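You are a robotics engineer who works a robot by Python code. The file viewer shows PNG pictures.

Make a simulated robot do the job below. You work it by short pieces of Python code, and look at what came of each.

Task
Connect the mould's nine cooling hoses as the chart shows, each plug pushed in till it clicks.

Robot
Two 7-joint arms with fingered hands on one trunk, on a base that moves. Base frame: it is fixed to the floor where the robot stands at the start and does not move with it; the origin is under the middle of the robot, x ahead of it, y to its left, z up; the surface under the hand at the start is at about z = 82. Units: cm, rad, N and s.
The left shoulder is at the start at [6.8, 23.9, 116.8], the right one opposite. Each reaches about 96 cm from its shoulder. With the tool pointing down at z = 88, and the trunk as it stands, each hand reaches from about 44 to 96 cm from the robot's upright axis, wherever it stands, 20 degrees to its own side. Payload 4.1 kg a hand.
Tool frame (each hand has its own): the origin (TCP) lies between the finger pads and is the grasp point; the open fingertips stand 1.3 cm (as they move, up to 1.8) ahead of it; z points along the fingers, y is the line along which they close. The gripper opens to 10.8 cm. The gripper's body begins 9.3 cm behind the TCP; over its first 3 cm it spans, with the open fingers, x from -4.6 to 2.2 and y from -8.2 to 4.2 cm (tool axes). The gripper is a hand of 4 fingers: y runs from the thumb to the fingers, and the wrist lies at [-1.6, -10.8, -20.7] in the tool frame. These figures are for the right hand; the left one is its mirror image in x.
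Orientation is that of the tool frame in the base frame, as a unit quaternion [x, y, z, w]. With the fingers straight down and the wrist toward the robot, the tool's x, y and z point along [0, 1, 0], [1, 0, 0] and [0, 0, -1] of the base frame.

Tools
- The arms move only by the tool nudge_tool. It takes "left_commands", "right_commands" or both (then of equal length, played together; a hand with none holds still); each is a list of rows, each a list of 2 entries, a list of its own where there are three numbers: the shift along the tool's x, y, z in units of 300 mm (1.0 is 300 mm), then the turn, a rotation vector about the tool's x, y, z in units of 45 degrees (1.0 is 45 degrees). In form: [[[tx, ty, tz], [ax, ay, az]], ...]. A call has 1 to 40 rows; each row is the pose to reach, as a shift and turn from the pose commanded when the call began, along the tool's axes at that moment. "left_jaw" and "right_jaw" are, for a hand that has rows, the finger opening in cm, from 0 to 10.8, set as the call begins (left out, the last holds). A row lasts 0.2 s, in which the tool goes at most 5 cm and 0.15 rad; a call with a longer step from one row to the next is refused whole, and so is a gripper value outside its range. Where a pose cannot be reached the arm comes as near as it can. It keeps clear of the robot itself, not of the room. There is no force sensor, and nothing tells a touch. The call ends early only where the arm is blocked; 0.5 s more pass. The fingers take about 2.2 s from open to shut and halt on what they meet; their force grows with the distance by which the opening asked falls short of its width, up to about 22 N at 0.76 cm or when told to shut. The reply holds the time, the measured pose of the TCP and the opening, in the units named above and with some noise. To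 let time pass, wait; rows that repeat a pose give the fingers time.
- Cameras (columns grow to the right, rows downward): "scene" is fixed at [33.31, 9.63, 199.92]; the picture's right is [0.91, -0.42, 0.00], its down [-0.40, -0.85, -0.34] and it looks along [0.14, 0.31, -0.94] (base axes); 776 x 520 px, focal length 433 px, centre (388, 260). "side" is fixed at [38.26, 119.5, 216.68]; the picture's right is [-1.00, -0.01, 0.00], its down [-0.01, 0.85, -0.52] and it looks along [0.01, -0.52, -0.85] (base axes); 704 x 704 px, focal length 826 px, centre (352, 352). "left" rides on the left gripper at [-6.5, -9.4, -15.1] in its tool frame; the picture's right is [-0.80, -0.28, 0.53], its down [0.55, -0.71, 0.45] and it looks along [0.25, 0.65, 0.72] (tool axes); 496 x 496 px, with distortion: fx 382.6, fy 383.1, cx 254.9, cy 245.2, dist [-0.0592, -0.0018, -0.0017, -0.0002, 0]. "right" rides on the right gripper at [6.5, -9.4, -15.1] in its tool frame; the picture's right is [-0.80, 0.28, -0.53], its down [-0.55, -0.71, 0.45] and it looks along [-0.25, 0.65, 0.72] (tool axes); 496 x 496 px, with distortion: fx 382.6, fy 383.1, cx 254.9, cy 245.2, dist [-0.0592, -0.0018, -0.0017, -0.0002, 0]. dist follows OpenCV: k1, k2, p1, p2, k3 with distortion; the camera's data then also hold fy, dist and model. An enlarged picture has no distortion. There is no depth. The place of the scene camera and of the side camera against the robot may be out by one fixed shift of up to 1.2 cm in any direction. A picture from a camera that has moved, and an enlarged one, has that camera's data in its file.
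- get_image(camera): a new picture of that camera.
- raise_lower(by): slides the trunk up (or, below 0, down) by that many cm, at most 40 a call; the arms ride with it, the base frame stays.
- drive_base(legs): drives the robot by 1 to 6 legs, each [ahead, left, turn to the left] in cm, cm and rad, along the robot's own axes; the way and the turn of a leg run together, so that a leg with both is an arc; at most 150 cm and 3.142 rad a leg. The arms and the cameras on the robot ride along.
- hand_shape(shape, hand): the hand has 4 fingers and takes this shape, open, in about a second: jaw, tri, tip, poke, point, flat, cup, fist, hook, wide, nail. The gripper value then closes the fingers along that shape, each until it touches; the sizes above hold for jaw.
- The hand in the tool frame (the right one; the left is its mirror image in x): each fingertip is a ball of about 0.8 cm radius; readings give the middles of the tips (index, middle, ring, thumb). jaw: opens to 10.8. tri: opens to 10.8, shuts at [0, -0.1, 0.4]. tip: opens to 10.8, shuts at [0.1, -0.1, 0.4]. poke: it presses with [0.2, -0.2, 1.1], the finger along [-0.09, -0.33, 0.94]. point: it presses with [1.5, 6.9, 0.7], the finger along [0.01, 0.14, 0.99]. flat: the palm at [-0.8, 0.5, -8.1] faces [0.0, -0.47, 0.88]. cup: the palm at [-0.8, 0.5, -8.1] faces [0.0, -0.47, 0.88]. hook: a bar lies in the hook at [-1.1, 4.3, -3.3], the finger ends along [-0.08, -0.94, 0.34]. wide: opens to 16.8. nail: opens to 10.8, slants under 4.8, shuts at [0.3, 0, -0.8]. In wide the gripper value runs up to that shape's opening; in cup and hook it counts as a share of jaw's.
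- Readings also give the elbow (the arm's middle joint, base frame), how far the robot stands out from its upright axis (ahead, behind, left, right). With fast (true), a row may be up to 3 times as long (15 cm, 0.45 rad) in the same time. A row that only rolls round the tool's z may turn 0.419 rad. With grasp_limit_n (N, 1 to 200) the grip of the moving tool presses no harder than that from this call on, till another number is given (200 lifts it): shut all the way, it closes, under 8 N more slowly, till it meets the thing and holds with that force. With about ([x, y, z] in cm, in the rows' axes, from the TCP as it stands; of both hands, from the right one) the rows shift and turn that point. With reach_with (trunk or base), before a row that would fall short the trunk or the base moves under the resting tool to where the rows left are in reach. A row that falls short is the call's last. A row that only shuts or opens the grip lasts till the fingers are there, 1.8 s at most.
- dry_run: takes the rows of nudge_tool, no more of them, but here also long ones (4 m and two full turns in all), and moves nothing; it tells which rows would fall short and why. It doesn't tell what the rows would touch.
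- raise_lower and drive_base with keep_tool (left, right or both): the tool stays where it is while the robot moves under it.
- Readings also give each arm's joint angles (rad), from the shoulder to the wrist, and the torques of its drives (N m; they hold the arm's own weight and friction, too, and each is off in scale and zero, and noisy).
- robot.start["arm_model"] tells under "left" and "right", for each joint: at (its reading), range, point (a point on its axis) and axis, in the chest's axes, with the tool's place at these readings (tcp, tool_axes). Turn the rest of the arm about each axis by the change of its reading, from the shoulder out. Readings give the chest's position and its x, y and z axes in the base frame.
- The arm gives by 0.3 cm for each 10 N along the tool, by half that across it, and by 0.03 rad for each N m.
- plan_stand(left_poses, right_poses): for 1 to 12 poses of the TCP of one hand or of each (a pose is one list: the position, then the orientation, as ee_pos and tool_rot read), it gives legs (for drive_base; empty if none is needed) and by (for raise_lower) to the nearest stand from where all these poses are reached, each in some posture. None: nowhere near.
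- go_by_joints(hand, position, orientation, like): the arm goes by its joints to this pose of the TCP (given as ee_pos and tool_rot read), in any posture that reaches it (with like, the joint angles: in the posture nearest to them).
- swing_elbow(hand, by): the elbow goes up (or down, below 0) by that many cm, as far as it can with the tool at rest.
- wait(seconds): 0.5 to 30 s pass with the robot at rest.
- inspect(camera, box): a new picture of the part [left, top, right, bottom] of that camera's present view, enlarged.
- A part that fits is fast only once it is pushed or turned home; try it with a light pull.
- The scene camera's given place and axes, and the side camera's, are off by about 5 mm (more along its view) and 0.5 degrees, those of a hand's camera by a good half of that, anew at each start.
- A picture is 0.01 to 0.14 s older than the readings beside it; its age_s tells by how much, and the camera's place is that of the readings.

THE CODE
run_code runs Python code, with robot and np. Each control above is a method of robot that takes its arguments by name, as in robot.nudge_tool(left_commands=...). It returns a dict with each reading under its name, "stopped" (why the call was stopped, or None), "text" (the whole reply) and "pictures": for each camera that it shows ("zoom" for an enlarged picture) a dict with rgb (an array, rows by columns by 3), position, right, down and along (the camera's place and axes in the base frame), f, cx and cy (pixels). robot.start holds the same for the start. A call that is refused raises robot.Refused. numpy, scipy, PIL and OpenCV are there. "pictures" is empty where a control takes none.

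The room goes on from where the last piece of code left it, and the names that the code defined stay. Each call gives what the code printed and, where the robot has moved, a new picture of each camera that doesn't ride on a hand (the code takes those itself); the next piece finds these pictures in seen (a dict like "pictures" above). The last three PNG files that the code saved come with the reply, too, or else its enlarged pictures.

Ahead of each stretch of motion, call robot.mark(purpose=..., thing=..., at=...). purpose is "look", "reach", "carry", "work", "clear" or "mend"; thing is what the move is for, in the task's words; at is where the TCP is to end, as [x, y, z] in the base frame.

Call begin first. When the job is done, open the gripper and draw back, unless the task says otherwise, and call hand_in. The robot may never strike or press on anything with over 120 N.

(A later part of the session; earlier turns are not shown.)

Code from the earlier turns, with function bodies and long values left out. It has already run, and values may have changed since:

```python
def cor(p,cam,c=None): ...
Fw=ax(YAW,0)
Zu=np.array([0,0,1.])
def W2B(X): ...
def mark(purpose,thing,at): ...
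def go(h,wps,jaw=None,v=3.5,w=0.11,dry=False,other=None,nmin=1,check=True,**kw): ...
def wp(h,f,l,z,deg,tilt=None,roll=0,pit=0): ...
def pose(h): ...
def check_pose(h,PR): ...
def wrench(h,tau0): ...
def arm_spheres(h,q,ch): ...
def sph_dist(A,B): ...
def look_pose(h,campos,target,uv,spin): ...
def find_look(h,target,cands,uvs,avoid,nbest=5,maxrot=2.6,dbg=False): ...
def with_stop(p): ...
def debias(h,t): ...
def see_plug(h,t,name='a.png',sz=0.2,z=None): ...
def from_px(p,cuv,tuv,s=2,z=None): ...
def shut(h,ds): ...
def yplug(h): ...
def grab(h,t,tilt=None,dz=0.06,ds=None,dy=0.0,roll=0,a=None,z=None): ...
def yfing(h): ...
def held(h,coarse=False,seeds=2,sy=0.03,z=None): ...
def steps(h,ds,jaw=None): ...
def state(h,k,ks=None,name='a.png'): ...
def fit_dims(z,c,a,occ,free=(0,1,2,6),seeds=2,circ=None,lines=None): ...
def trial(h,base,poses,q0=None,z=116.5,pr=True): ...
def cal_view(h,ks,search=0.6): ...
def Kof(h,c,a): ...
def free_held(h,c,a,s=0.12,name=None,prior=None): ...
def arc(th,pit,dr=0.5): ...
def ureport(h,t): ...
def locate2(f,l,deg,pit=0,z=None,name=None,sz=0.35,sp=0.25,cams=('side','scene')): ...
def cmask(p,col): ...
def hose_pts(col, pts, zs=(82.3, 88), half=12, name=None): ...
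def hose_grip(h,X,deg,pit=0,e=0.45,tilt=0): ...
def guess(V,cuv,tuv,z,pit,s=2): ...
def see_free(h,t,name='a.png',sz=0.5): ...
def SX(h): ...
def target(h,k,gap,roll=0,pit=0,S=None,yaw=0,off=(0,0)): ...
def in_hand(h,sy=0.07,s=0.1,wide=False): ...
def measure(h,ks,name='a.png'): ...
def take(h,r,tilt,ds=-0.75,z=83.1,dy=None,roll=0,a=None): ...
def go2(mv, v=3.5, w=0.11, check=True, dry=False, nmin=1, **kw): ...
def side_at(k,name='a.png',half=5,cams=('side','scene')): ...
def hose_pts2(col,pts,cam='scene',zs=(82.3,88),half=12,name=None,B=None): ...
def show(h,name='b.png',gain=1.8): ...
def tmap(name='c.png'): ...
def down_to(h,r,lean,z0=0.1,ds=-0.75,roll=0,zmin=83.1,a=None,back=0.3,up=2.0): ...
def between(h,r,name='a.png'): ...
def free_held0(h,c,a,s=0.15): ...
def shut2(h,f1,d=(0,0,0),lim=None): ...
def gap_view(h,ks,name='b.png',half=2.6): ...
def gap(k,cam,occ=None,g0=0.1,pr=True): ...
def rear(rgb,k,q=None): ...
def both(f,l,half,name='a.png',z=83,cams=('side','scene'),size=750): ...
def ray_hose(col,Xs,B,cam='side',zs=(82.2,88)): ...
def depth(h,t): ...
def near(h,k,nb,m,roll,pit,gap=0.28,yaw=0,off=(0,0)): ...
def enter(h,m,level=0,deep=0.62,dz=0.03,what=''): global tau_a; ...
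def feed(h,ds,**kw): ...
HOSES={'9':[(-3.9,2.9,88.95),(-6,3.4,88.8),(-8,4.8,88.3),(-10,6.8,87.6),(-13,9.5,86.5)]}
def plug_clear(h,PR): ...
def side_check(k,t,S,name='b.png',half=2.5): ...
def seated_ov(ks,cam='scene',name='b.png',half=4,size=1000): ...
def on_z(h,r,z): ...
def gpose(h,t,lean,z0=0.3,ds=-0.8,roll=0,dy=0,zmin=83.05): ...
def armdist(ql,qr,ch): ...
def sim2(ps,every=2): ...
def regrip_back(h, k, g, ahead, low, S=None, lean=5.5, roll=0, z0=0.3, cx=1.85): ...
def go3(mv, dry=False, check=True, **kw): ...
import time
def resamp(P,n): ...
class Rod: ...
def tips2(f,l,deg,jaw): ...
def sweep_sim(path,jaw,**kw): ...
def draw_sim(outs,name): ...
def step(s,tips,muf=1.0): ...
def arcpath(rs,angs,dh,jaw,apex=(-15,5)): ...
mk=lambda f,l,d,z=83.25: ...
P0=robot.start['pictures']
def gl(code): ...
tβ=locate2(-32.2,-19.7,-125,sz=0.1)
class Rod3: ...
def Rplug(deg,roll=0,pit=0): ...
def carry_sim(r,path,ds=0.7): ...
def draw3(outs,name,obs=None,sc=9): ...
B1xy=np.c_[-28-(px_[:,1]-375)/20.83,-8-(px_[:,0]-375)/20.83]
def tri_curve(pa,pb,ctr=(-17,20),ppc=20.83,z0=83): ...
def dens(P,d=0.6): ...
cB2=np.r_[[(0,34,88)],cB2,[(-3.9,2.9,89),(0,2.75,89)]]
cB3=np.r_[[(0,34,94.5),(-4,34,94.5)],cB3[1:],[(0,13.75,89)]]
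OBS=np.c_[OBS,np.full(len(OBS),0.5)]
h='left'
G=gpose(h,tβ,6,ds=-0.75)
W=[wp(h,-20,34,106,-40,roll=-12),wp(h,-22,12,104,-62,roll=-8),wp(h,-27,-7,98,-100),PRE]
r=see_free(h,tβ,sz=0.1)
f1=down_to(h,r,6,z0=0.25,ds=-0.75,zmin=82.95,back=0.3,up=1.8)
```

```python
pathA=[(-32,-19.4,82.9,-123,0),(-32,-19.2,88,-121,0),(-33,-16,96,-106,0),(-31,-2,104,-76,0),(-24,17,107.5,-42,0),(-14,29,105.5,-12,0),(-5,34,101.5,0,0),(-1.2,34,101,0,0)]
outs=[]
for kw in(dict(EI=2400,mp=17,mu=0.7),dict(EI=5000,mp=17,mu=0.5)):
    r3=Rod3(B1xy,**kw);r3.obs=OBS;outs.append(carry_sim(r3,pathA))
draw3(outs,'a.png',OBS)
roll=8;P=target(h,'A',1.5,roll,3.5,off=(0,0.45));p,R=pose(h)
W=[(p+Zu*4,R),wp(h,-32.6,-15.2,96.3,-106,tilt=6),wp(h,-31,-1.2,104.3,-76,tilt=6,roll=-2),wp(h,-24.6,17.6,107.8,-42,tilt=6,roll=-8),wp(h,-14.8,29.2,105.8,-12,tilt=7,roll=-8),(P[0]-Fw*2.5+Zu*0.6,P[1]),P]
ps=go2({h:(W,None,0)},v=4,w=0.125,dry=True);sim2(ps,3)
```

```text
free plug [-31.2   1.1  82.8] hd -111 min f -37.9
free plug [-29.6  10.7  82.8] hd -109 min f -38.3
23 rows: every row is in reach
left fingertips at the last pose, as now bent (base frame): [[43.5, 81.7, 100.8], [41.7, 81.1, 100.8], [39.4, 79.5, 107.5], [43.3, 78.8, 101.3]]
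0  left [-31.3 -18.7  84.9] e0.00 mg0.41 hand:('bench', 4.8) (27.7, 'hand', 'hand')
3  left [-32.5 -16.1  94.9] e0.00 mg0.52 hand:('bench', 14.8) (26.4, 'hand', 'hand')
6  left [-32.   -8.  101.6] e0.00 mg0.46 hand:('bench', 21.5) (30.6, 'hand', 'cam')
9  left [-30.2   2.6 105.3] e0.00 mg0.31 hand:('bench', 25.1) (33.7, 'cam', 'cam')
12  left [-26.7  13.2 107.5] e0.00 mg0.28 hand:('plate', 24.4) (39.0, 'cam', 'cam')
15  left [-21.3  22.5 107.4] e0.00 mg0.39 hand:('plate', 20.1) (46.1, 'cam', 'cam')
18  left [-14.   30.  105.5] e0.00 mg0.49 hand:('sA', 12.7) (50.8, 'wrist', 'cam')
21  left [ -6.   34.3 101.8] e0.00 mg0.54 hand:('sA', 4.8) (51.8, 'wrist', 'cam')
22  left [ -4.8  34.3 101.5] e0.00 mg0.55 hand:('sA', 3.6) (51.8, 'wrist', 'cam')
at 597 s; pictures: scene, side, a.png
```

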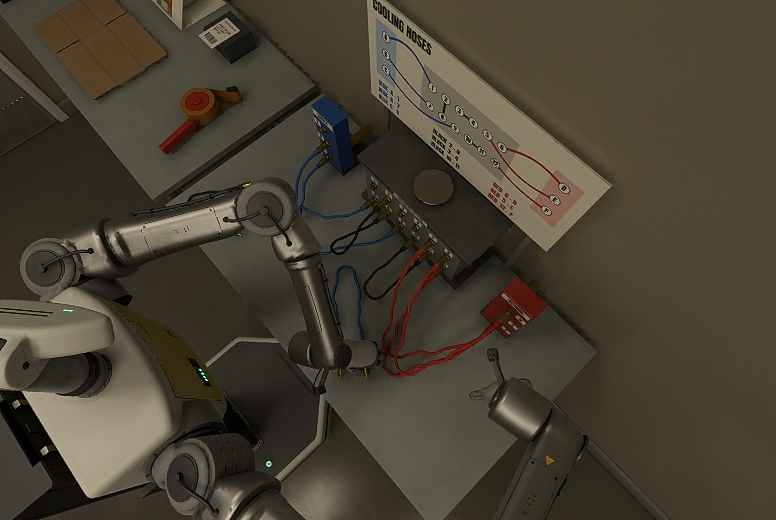

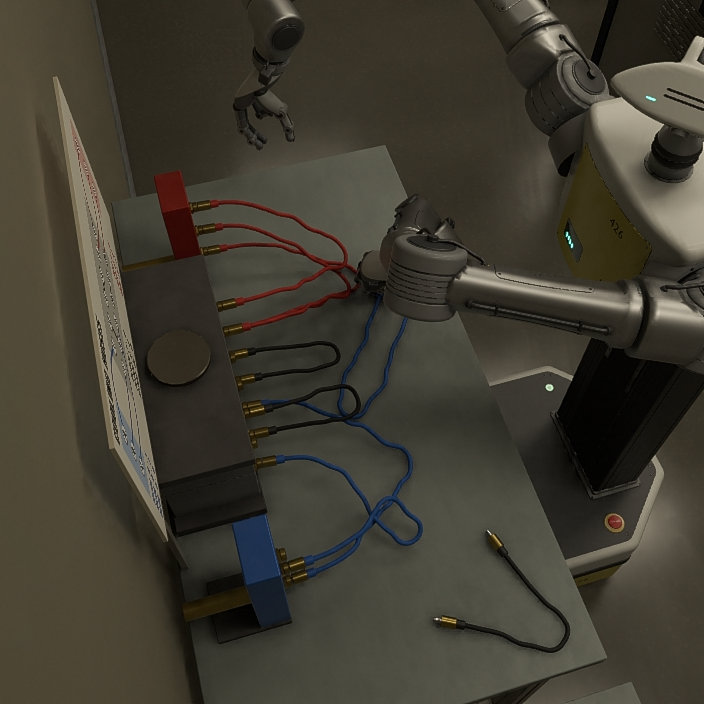

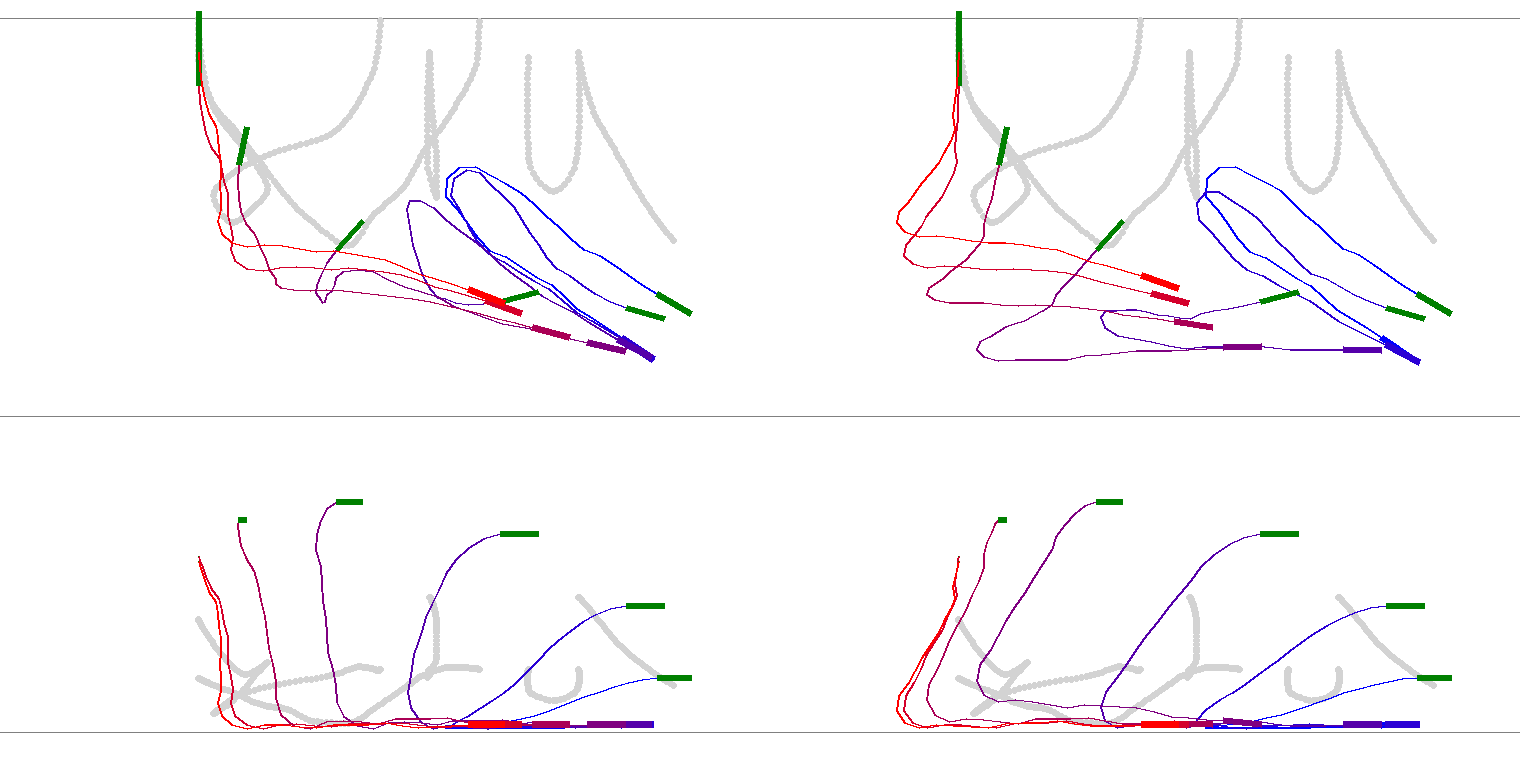

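```python
mark('carry','plug of the blue hose A-1 to socket A',P[0])
W1=[(p+Zu*4,R),wp(h,-33.2,-15.5,96.3,-106,tilt=6),wp(h,-32.5,-1.2,104.3,-74,tilt=6,roll=-2)]
go(h,W1,v=3.6,w=0.12,check=False);t=in_hand(h);depth(h,t);show(h);both(-27,4,20)
```

```text
left n=11 at [-32.805  -1.342 104.023] err [-0.305 -0.142 -0.277] rot [ 0.003 -0.002 -0.007] w 0.84
  t 600.0 held q 0.78 K 0.04 w 0.84  in tool: c [-0.831 -0.224  0.418] tilt -1.1 yaw 1.1 | bench [-32.796  -2.243 103.7  ] hd -73.1 pitch 7.0
  tips below the axis [ 0.112 -0.003 -0.133] [[-0.83, 1.2, 0.53], [1.03, 1.08, 0.45], [-0.01, -1.6, 0.3]]
at 600 s; pictures: scene, side, b.png, a.png
```

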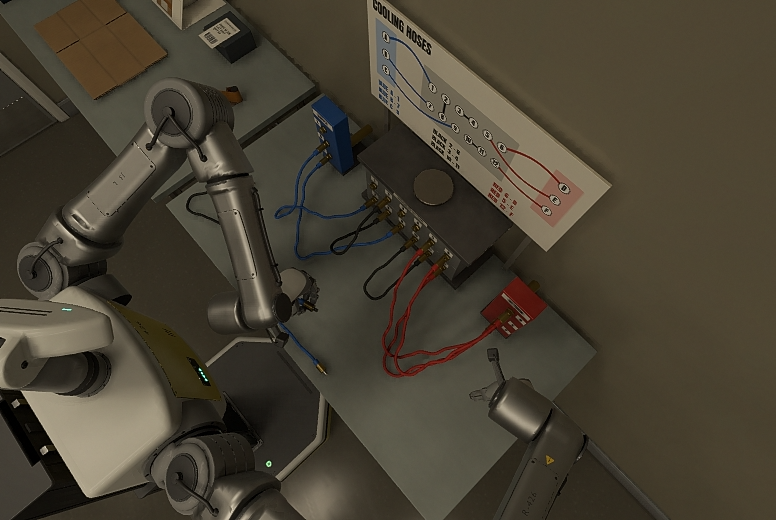

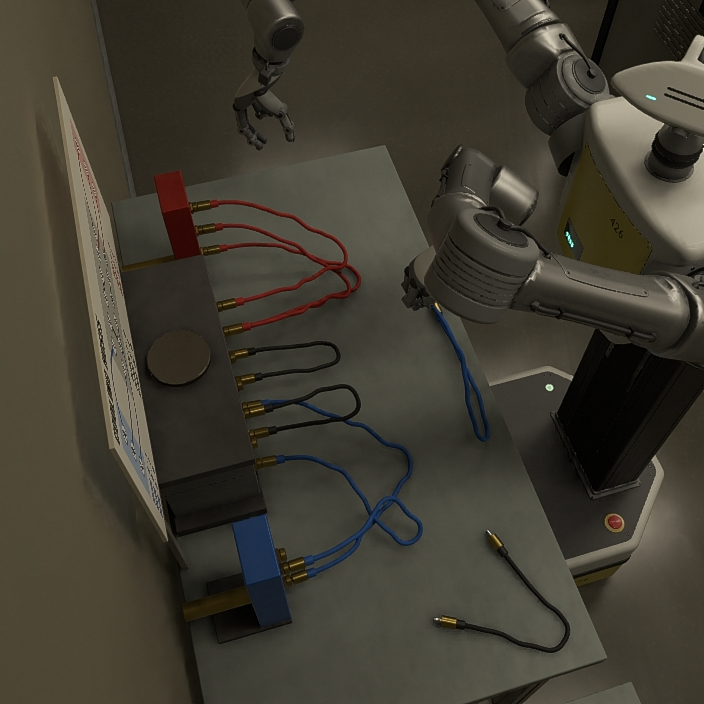

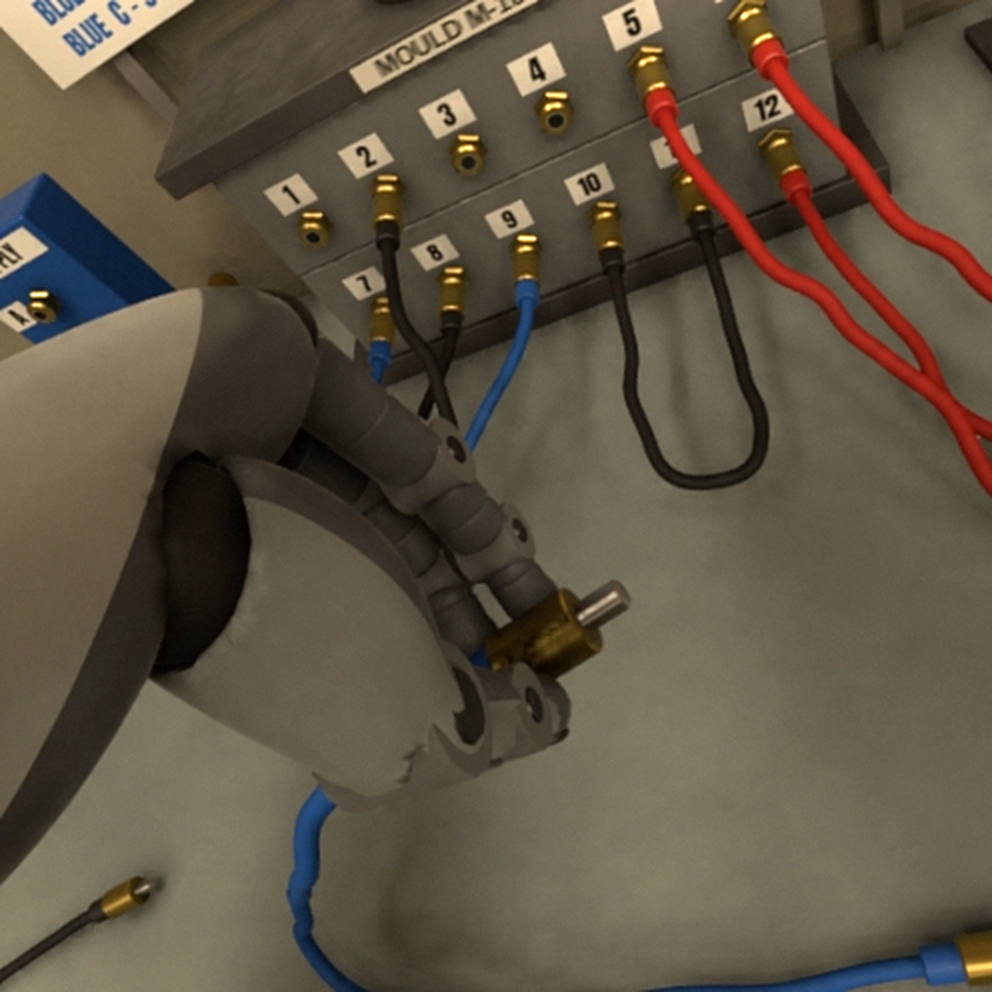

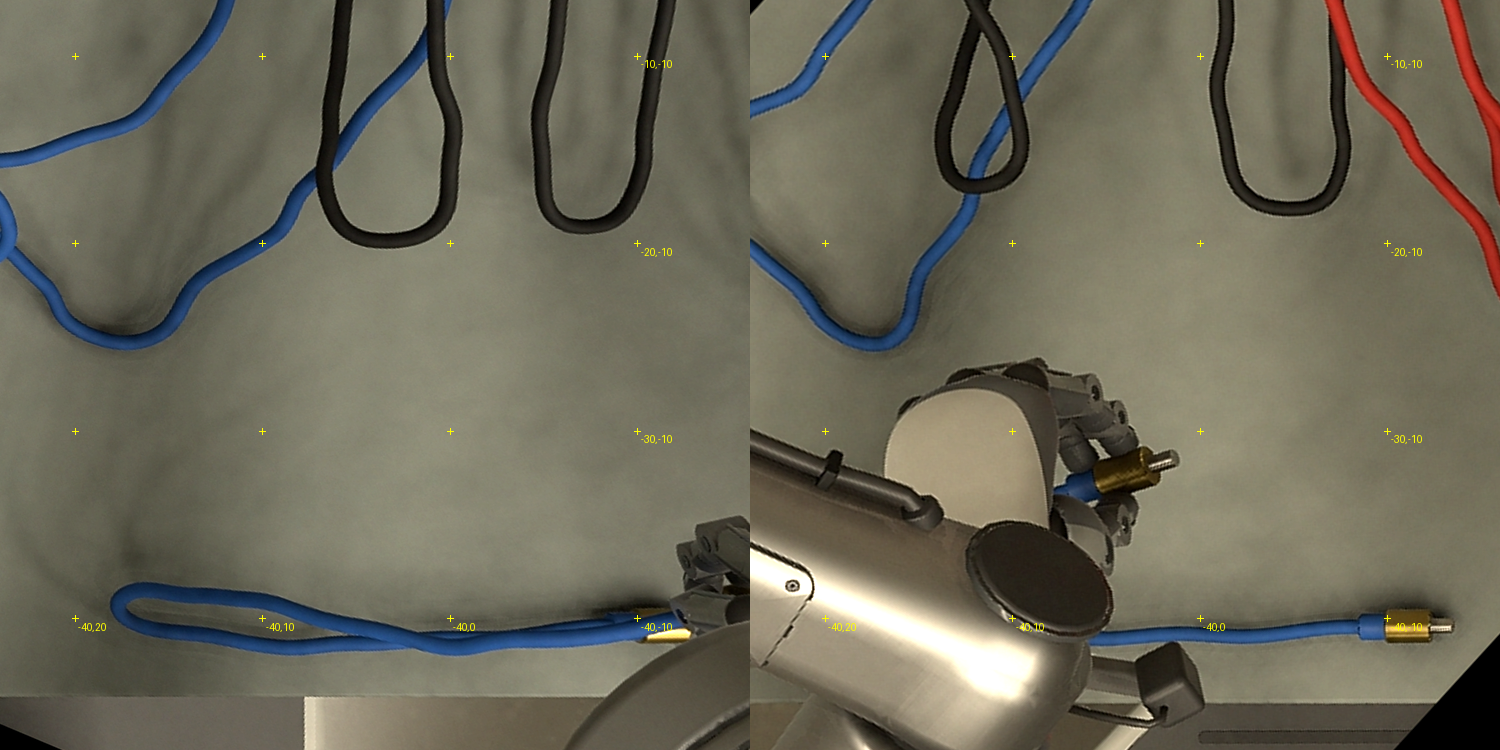

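```python
import copy
done1=[(-32,-19.4,82.9,-123,0,2),(-32,-19.4,87,-123,0,4),(-33.4,-16.3,96,-105,0,6),(-32.8,-2.2,103.7,-73,0,7)]
oS=W2B(cor(P0['side'],'side')['position'])
def app(X,o=oS,z=83): return o+(X-o)*((z-o[2])/(X[:,2:]-o[2]))
res={}
for EI in(5000,8000,12000,20000):
    for mp,mu in((17,0.5),(35,0.5),(17,0.9),(35,0.9)):
        r3=Rod3(B1xy,EI=EI,mp=mp,mu=mu);r3.obs=OBS;X=carry_sim(r3,done1)[-1];a=X[-1]-X[-2];A_=app(X);j=A_[:,1].argmax();res[EI,mp,mu]=r3
        print(EI,mp,mu,'plug',(X[-1]*.7+X[-2]*.3).round(1),round(np.degrees(np.arctan2(a[1],a[0]))),'apex app',A_[j,:2].round(1),'z',X[j,2].round(1))
```

```text
5000 17 0.5 plug [-37.  -11.3  82.8] -93 apex app [-33.4  18. ] z 83.1
5000 35 0.5 plug [-36.9 -12.   82.8] -88 apex app [-35.5  17.7] z 84.3
5000 17 0.9 plug [-37.  -14.6  82.8] -114 apex app [-22.6  11.3] z 84.9
5000 35 0.9 plug [-37.2 -15.2  82.8] -115 apex app [-22.4  10.6] z 84.8
8000 17 0.5 plug [-38.8 -10.1  82.9] -85 apex app [-40.2  18.6] z 84.9
8000 35 0.5 plug [-38.  -12.1  82.8] -83 apex app [-39.1  17.5] z 84.6
8000 17 0.9 plug [-37.7 -11.3  82.9] -82 apex app [-39.3  17.9] z 85.2
8000 35 0.9 plug [-37.3 -11.9  82.8] -90 apex app [-35.2  17.7] z 83.0
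12000 17 0.5 plug [-39.6  -6.7  83.1] -84 apex app [-42.6  20. ] z 88.7
12000 35 0.5 plug [-38.9  -8.4  83. ] -83 apex app [-42.3  19.2] z 87.1
12000 17 0.9 plug [-39.1  -7.4  83.1] -83 apex app [-42.6  19.6] z 88.1
12000 35 0.9 plug [-38.4 -10.1  82.9] -82 apex app [-41.1  18.3] z 86.7
20000 17 0.5 plug [-39.5  -3.2  83.3] -81 apex app [-45.5  20.3] z 93.5
20000 35 0.5 plug [-39.1  -4.3  83.3] -80 apex app [-45.3  20.1] z 92.2
20000 17 0.9 plug [-39.4  -3.3  83.3] -81 apex app [-45.5  20.2] z 93.4
20000 35 0.9 plug [-38.8  -5.   83.2] -79 apex app [-45.2  19.8] z 91.4
at 600 s; pictures: none, as the robot has not moved
```

```python
base_r={}
for kw in((8500,17,0.35),(8500,17,0.7)):
    r3=Rod3(B1xy,EI=kw[0],mp=kw[1],mu=kw[2]);r3.obs=OBS;X=carry_sim(r3,done1)[-1];base_r[kw]=r3;print(X[-1].round(1))
s0=done1[-1]
paths=dict(a=[s0,(-25,8,105.5,-66,0,7),(-19,20,106,-42,0,7),(-12,30,104.5,-14,0,6),(-5,34,101.5,0,-8,4),(-1.2,34,101,0,-8,0)],
 b=[s0,(-27,12,106,-72,0,7),(-21,27,106,-55,0,7),(-13,33,104.5,-22,0,6),(-5,34,101.5,0,-8,4),(-1.2,34,101,0,-8,0)])
for nm,pa in paths.items():
    outs=[carry_sim(copy.deepcopy(r3),pa) for r3 in base_r.values()];draw3(outs,nm+'.png',OBS)
```

```text
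[-39.4 -10.4  82.8]
[-38.3 -11.5  82.8]
free plug [-12.6  13.5  82.9] hd -68 min f -37.0
free plug [-27.4  12.5  82.8] hd -105 min f -37.1
free plug [-13.1  13.3  82.9] hd -69 min f -37.2
free plug [-31.8  16.7  82.8] hd -119 min f -37.2
at 600 s; pictures: a.png, b.png
```

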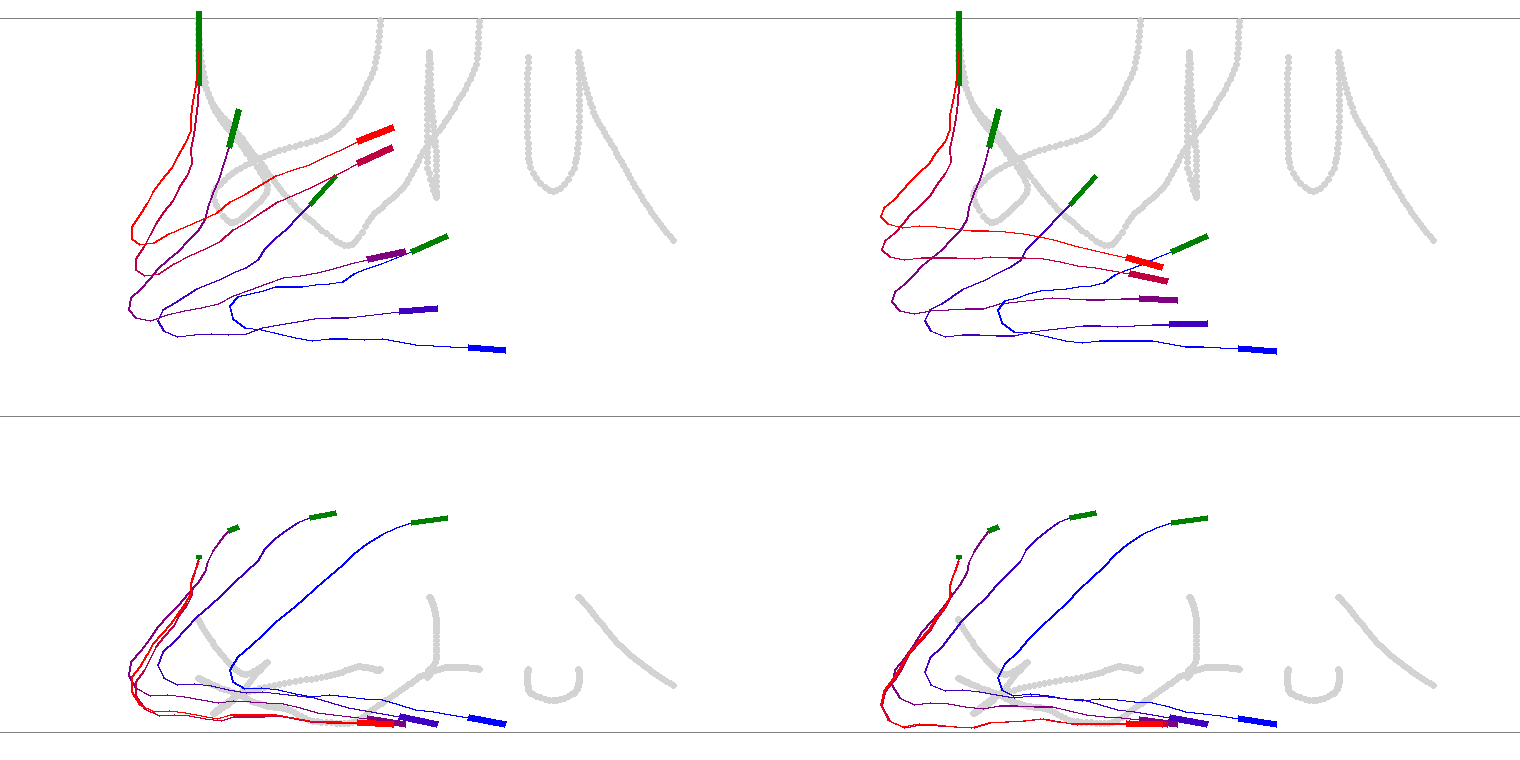

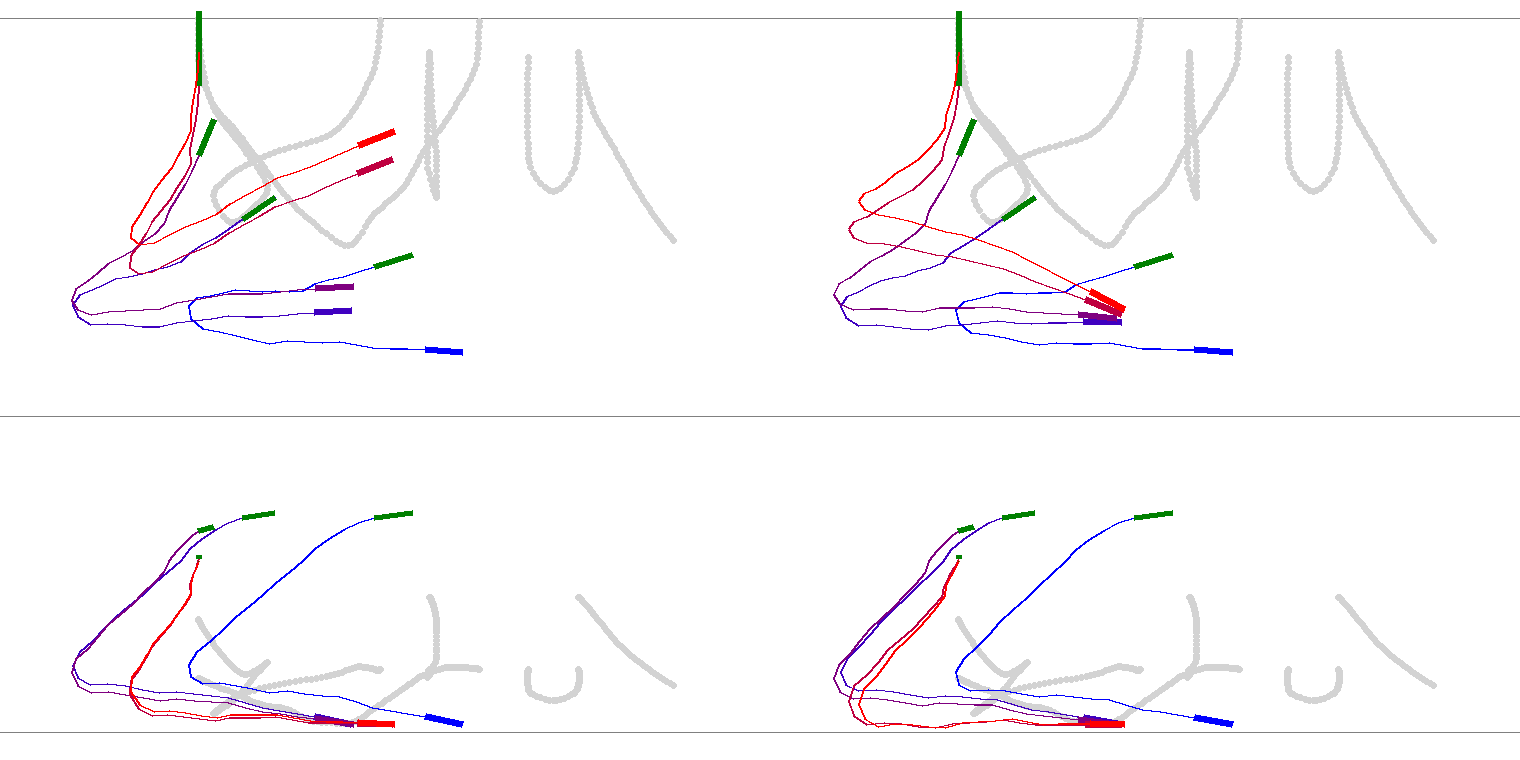

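```python
def segpen(s,X):
    # hose pieces against obstacle points
    A_=X[:-1];D=X[1:]-A_;v=s.obs[None,:,:3]-A_[:,None];tt=np.clip((v*D[:,None]).sum(2)/(D**2).sum(1)[:,None],0,1);w=tt[...,None]*D[:,None]-v;d=np.linalg.norm(w,axis=2)
    rr=np.minimum(s.r[:-1],s.r[1:]);return tt,w,d,np.maximum(0,rr[:,None]+s.obs[None,:,3]-d)
def en(s,Rj,X0,N,hess=False):
    X,Rs=s.fk(Rj);dl=(s.Q.inv()*Rj).as_rotvec();n=len(X);kc=400.
    E=0.5*(s.K*dl**2).sum()+s.w@X[:,2];g=np.zeros((n,3));g[:,2]=s.w;W=np.zeros((n,3,3))
    on=X[:,0]>-44.5;pen=np.maximum(0,82.02+s.r-X[:,2])*on;E+=0.5*kc*pen@pen;g[:,2]-=kc*pen;W[:,2,2]+=kc*((82.05+s.r-X[:,2]>0)&on)
    D=(X-X0)[:,:2];nr=np.sqrt((D**2).sum(1)+0.02**2);E+=s.mu*N@nr;c=s.mu*N/nr;g[:,:2]+=c[:,None]*D;W[:,0,0]+=c;W[:,1,1]+=c
    if len(s.obs):
        tt,w,d,pn=segpen(s,X)
        for i,j in zip(*np.nonzero(pn)):
            u=w[i,j]/d[i,j];E+=30*pn[i,j]**2
            for ii,a in((i,1-tt[i,j]),(i+1,tt[i,j])): g[ii]-=60*a*pn[i,j]*u;W[ii]+=60*a*np.outer(u,u)
    if not hess: return E
    m=n-2;J=np.cross(Rs[1:].transpose(0,2,1)[None],(X[:,None]-X[None,1:-1])[:,:,None]);J*=(np.arange(n)[:,None]>np.arange(1,n-1)[None])[:,:,None,None];J=J.reshape(n,3*m,3)
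    G=np.einsum('nik,nk->i',J,g)+(s.K*dl).ravel();H=(J@W).transpose(1,0,2).reshape(3*m,-1)@J.transpose(1,0,2).reshape(3*m,-1).T+np.diag(np.tile(s.K,m));return E,G,H,kc*pen
Rod3.en=en
OB2=np.concatenate([dens(c-np.array([0,0,0.3]),0.7) for c in(cB2,cB3)]+[dens(HOSES['2'],0.7)]);OB2=np.c_[OB2,np.full(len(OB2),0.5)];OB2=OB2[OB2[:,0]<-8]
base_r={}
for kw in((8500,17,0.45),(8500,17,0.75)):
    r3=Rod3(B1xy,EI=kw[0],mp=kw[1],mu=kw[2]);X=carry_sim(r3,done1)[-1];base_r[kw]=r3;r3.obs=OB2
paths=dict(a=[s0,(-26,8,103,-66,0,7),(-20,21,102,-42,0,7),(-12,31,101.5,-14,0,6),(-5,34,101.4,0,-8,4),(-1.2,34,101,0,-8,0)],
 b=[s0,(-27,11,106,-70,0,7),(-21,24,106,-50,0,7),(-13,32,104,-18,0,6),(-5,34,101.5,0,-8,4),(-1.2,34,101,0,-8,0)],
 c=[s0,(-27,11,106,-70,0,7),(-21,24,106,-50,0,7),(-13,32,104,-18,15,6),(-5,34,101.5,0,25,4),(-1.2,34,101,0,25,0)])
t0=time.time()
for nm,pa in paths.items():
    outs=[carry_sim(copy.deepcopy(r3),pa,ds=0.45) for r3 in base_r.values()];draw3(outs,nm+'.png',OBS);print(time.time()-t0)
```

```text
free plug [-23.9  11.4  83.6] hd -93 min f -37.7
free plug [-28.   12.8  82.8] hd -108 min f -37.5
3.6016910076141357
free plug [-24.6  11.8  83.3] hd -94 min f -37.4
free plug [-30.8  14.5  82.8] hd -115 min f -37.3
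7.785992622375488
free plug [-26.5  12.8  82.9] hd -99 min f -37.4
free plug [-31.7  14.3  82.9] hd -114 min f -37.3
12.487793445587158
at 600 s; pictures: a.png, b.png, c.png
```

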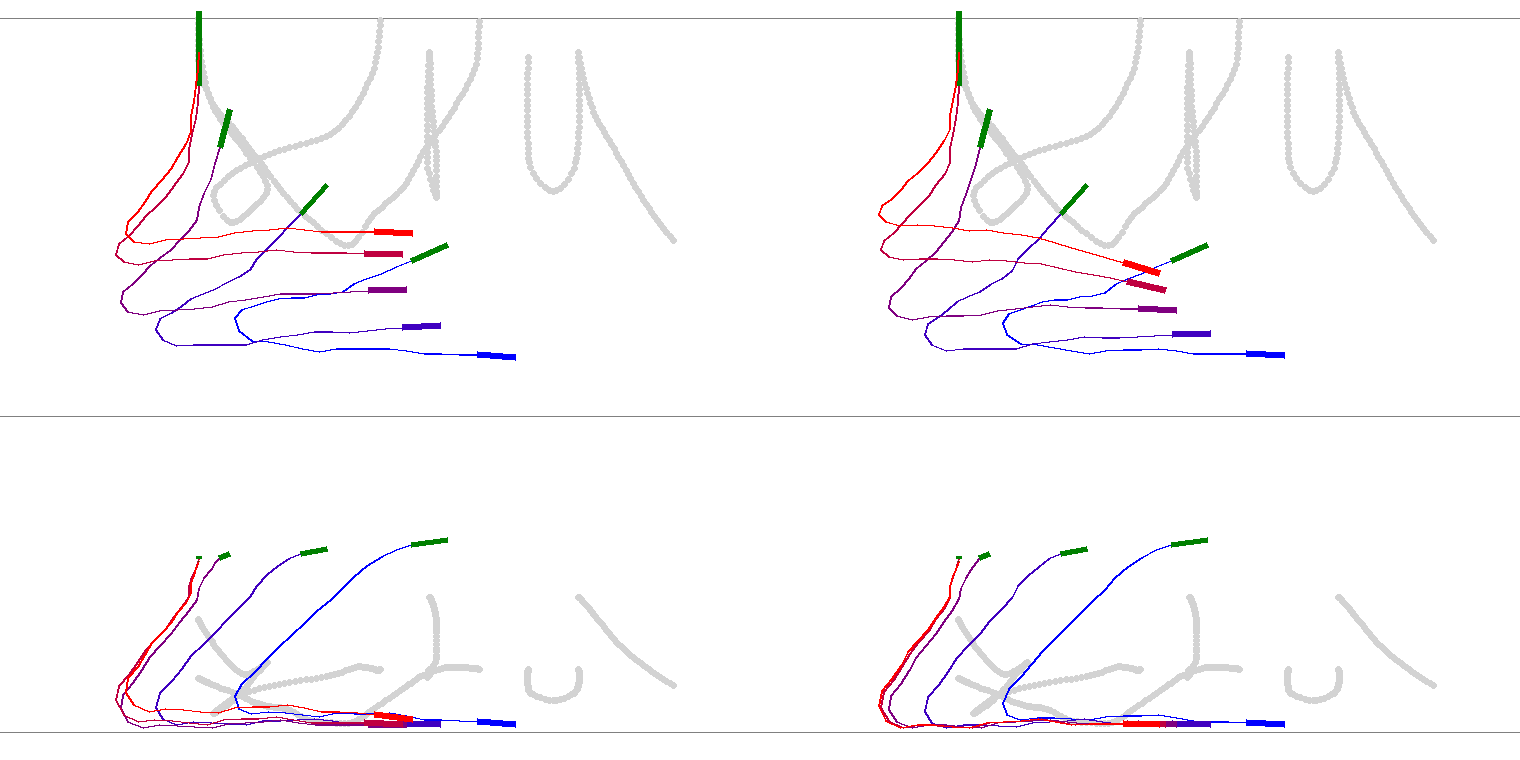

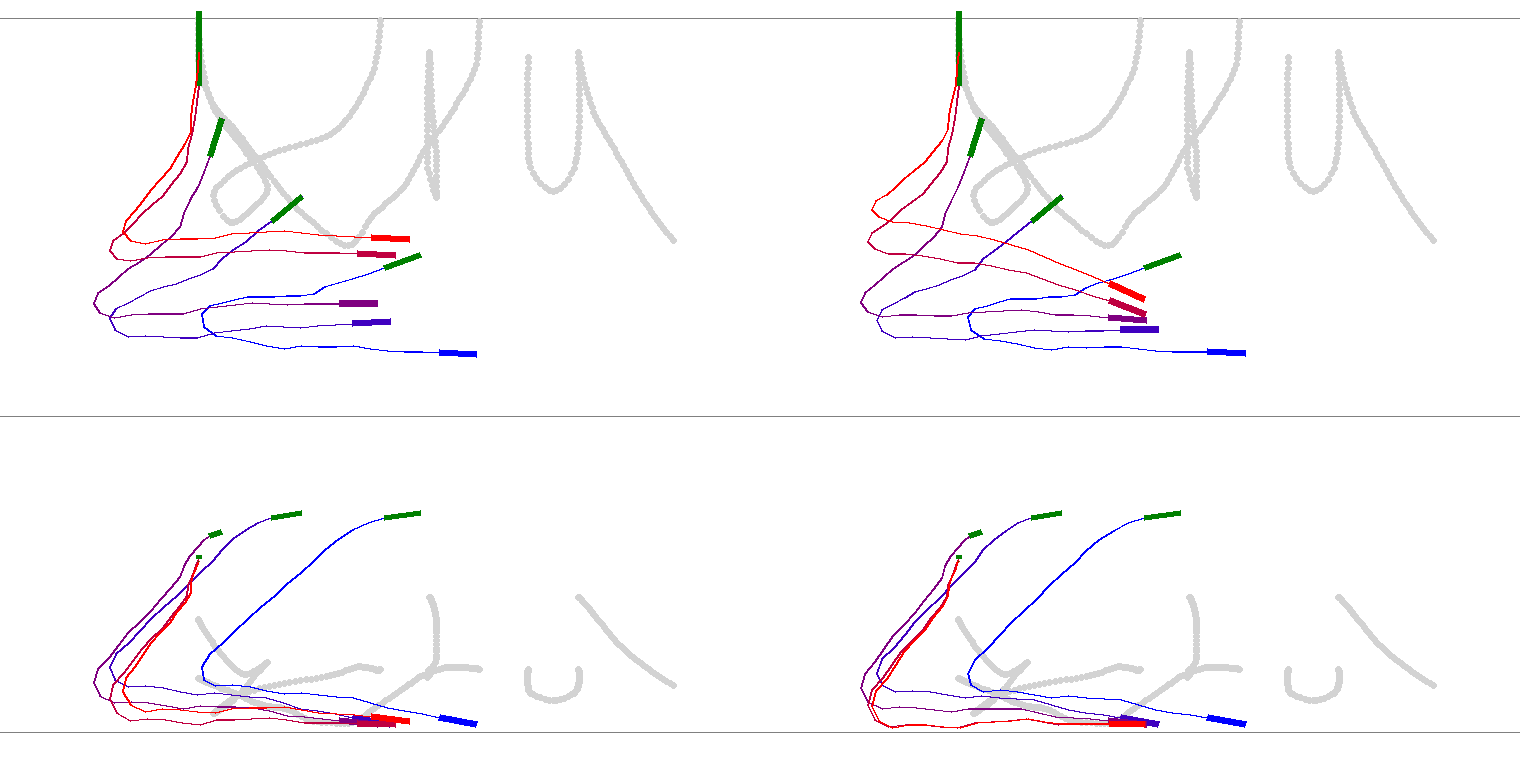

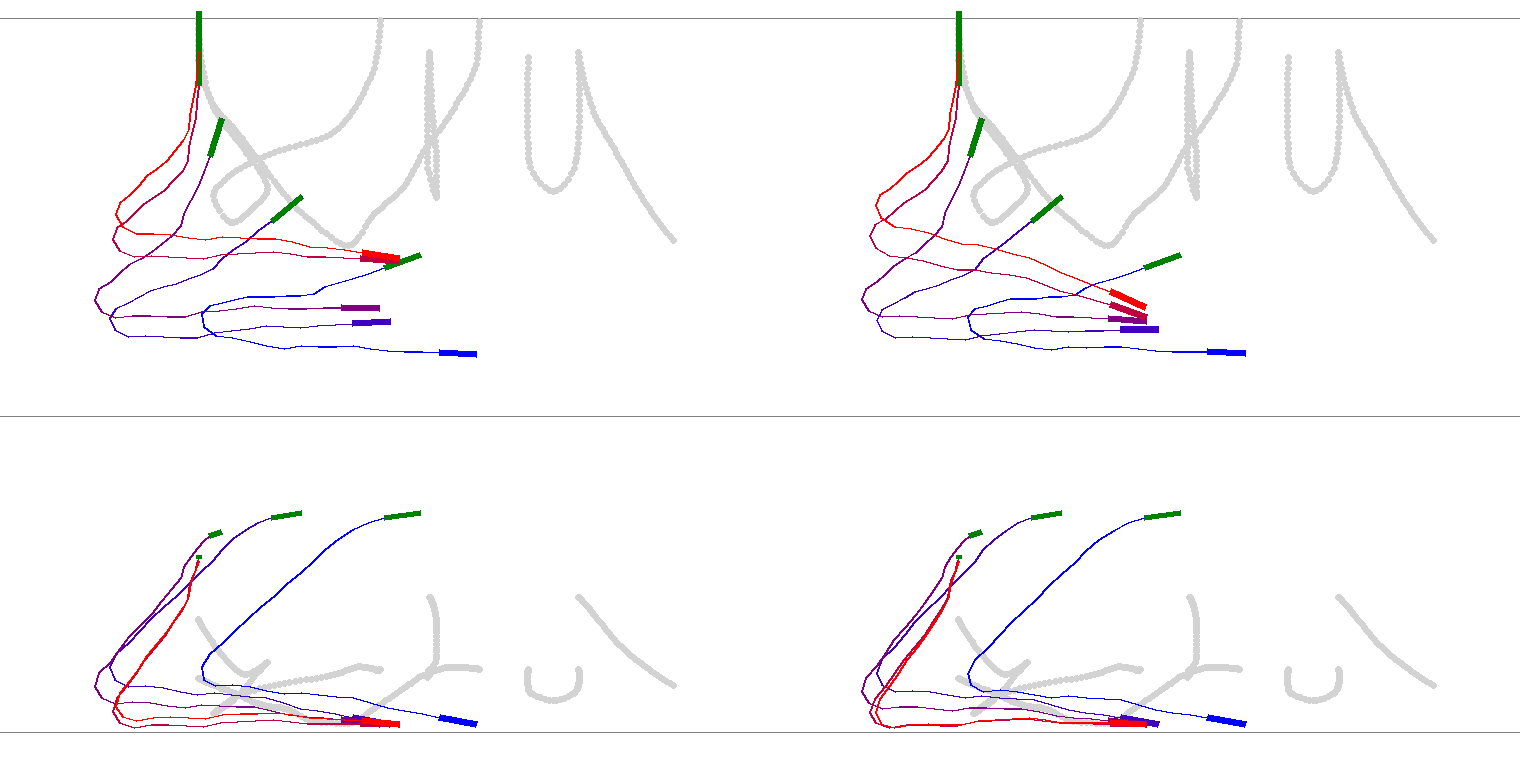

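```python
roll=22;P=target(h,'A',1.5,roll,3.5,off=(0,0.45))
W=[wp(h,-27.3,11.8,106.3,-70,tilt=5,roll=-2),wp(h,-21.5,24.6,106.3,-50,tilt=5,roll=-5),wp(h,-13.8,32.3,104.3,-18,tilt=4,roll=-15),(P[0]-Fw*2.2+Zu*0.5,P[1]),P]
ps=go2({h:(W,None,0)},v=3.6,w=0.11,dry=True);sim2(ps,4)
go(h,W,v=3.6,w=0.11)
m=measure(h,['A','B']);depth(h,m['t']);both(-25,25,24,name='b.png')
```

```text
19 rows: every row is in reach
left fingertips at the last pose, as now bent (base frame): [[43.4, 81.9, 100.6], [41.7, 81.3, 100.7], [39.3, 82.1, 108.1], [43.3, 79.2, 101.8]]
0  left [-32.3  -0.1 104.3] e0.00 mg0.31 hand:('bench', 24.1) (33.9, 'cam', 'cam')
4  left [-27.3  11.8 106.3] e0.00 mg0.19 hand:('plate', 24.3) (40.2, 'cam', 'cam')
8  left [-21.7  24.4 106.3] e0.00 mg0.29 hand:('supply', 19.7) (48.1, 'cam', 'cam')
12  left [-16.4  30.6 105.1] e0.00 mg0.55 hand:('sA', 13.9) (54.9, 'wrist', 'cam')
16  left [ -8.   34.4 102.3] e0.00 mg0.66 hand:('sA', 6.1) (55.8, 'wrist', 'cam')
18  left [ -4.7  34.4 101.5] e0.00 mg0.67 hand:('sA', 3.3) (56.1, 'wrist', 'cam')
left n=19 at [ -4.758  34.366 101.53 ] err [-0.031 -0.053 -0.008] rot [ 0.005 -0.     0.003] w 0.84
  sock ['A', 'B'] d(f,l,z) [-0.007 -0.144  0.037]  q 0.59
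  t 605.5 held q 0.85 K 0.02 w 0.84  in tool: c [-0.908 -0.345  0.301] tilt -8.7 yaw -3.0 | bench [ -3.853  33.915 101.425] hd -0.8 pitch 12.1
  pin tip from the mouth: f -1.50 l -0.01 z 0.92 | yaw -0.8 pitch 12.1
  tips below the axis [ 0.129 -0.147 -0.138] [[-1.04, 1.08, 0.41], [1.03, 1.08, 0.45], [-0.01, -1.6, 0.3]]
at 606 s; pictures: scene, side, a.png, b.png
```

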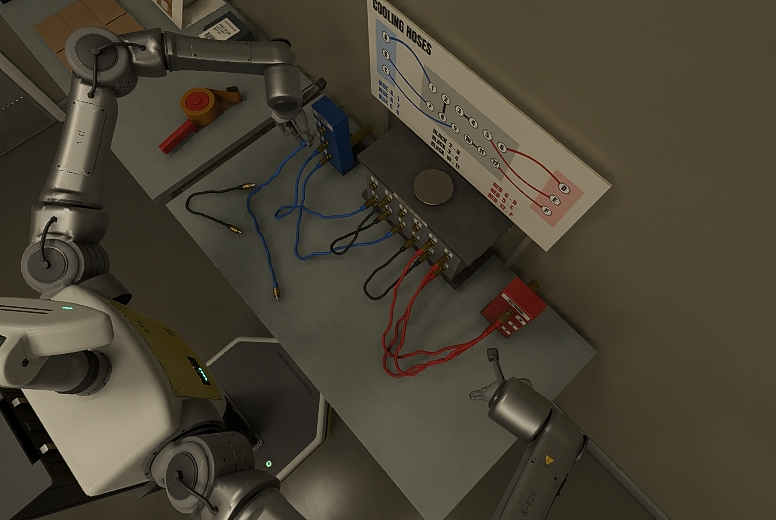

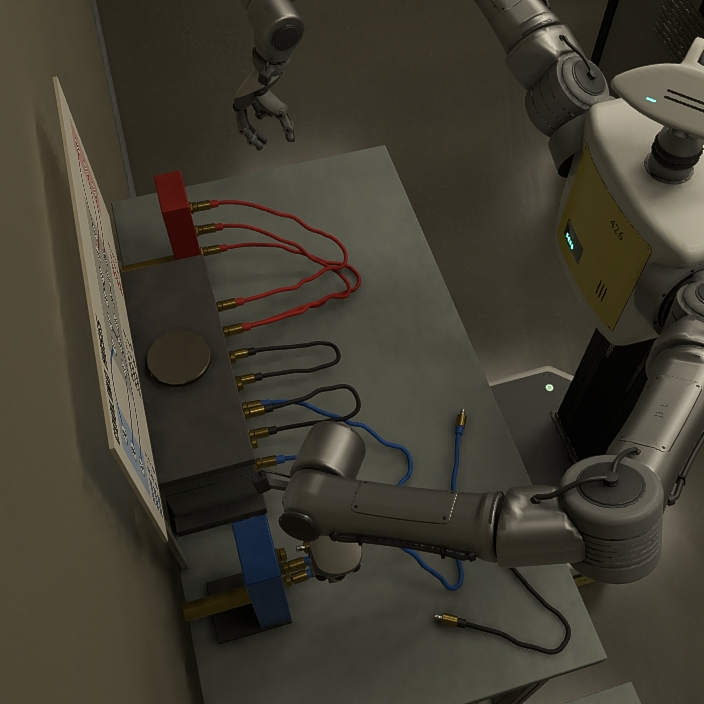

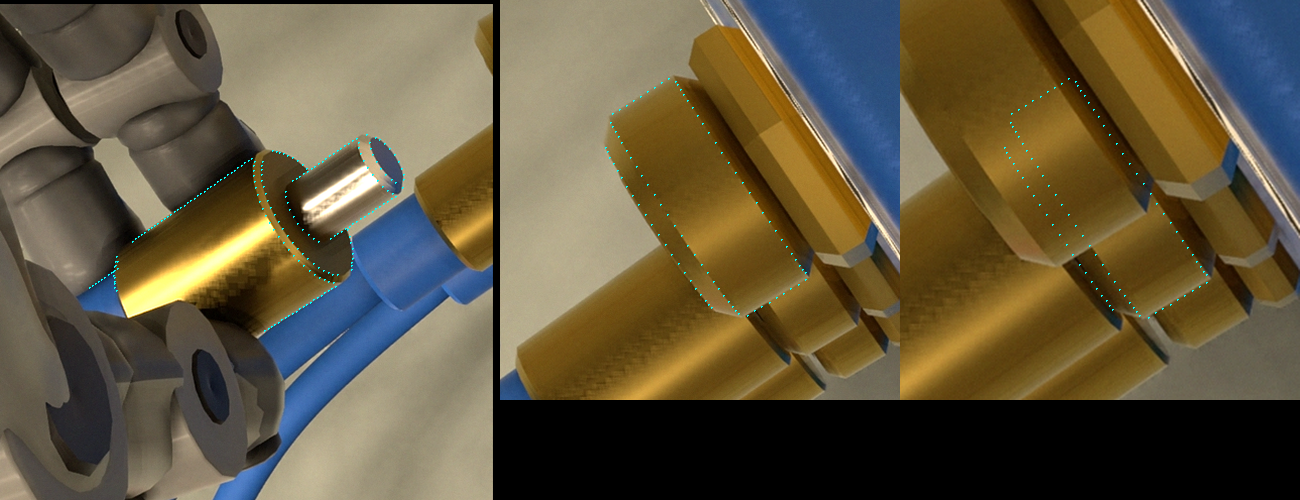

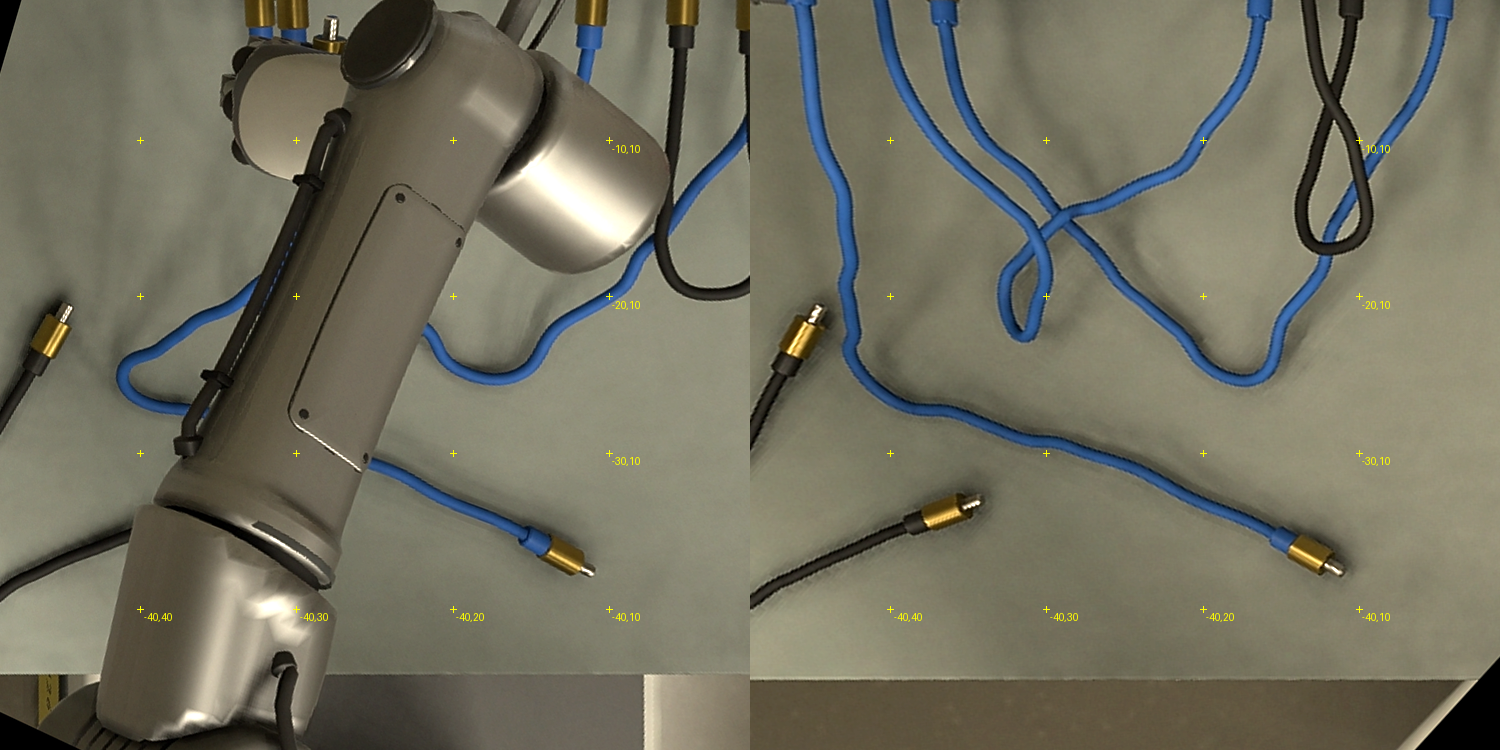

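```python
for g_,pt in((0.28,5),(-0.62,3),(-1.2,3),(-1.2,1)):
    check_pose(h,target(h,'A',g_,roll,pt,S=m['S']))
side_at('A',half=7,name='c.png'); show(h)
```

```text
pose check: err 0.000 margin 0.55 wrist:chart 12.8 fore:supply 14.5 elbow:supply 27.3 j7:supply 7.9 cam:chart 8.5 hand:sA 2.2
  pose check: err 0.000 margin 0.51 wrist:chart 11.4 fore:supply 13.9 elbow:supply 26.4 j7:supply 7.6 cam:chart 6.9 hand:supply 1.3
  pose check: err 0.000 margin 0.51 wrist:chart 10.9 fore:supply 13.6 elbow:supply 26.0 j7:supply 7.5 cam:chart 6.4 hand:supply 0.8
  pose check: err 0.000 margin 0.47 wrist:chart 10.3 fore:supply 13.5 elbow:supply 25.6 j7:supply 7.4 cam:chart 5.7 hand:supply 0.6
at 606 s; pictures: c.png, b.png
```

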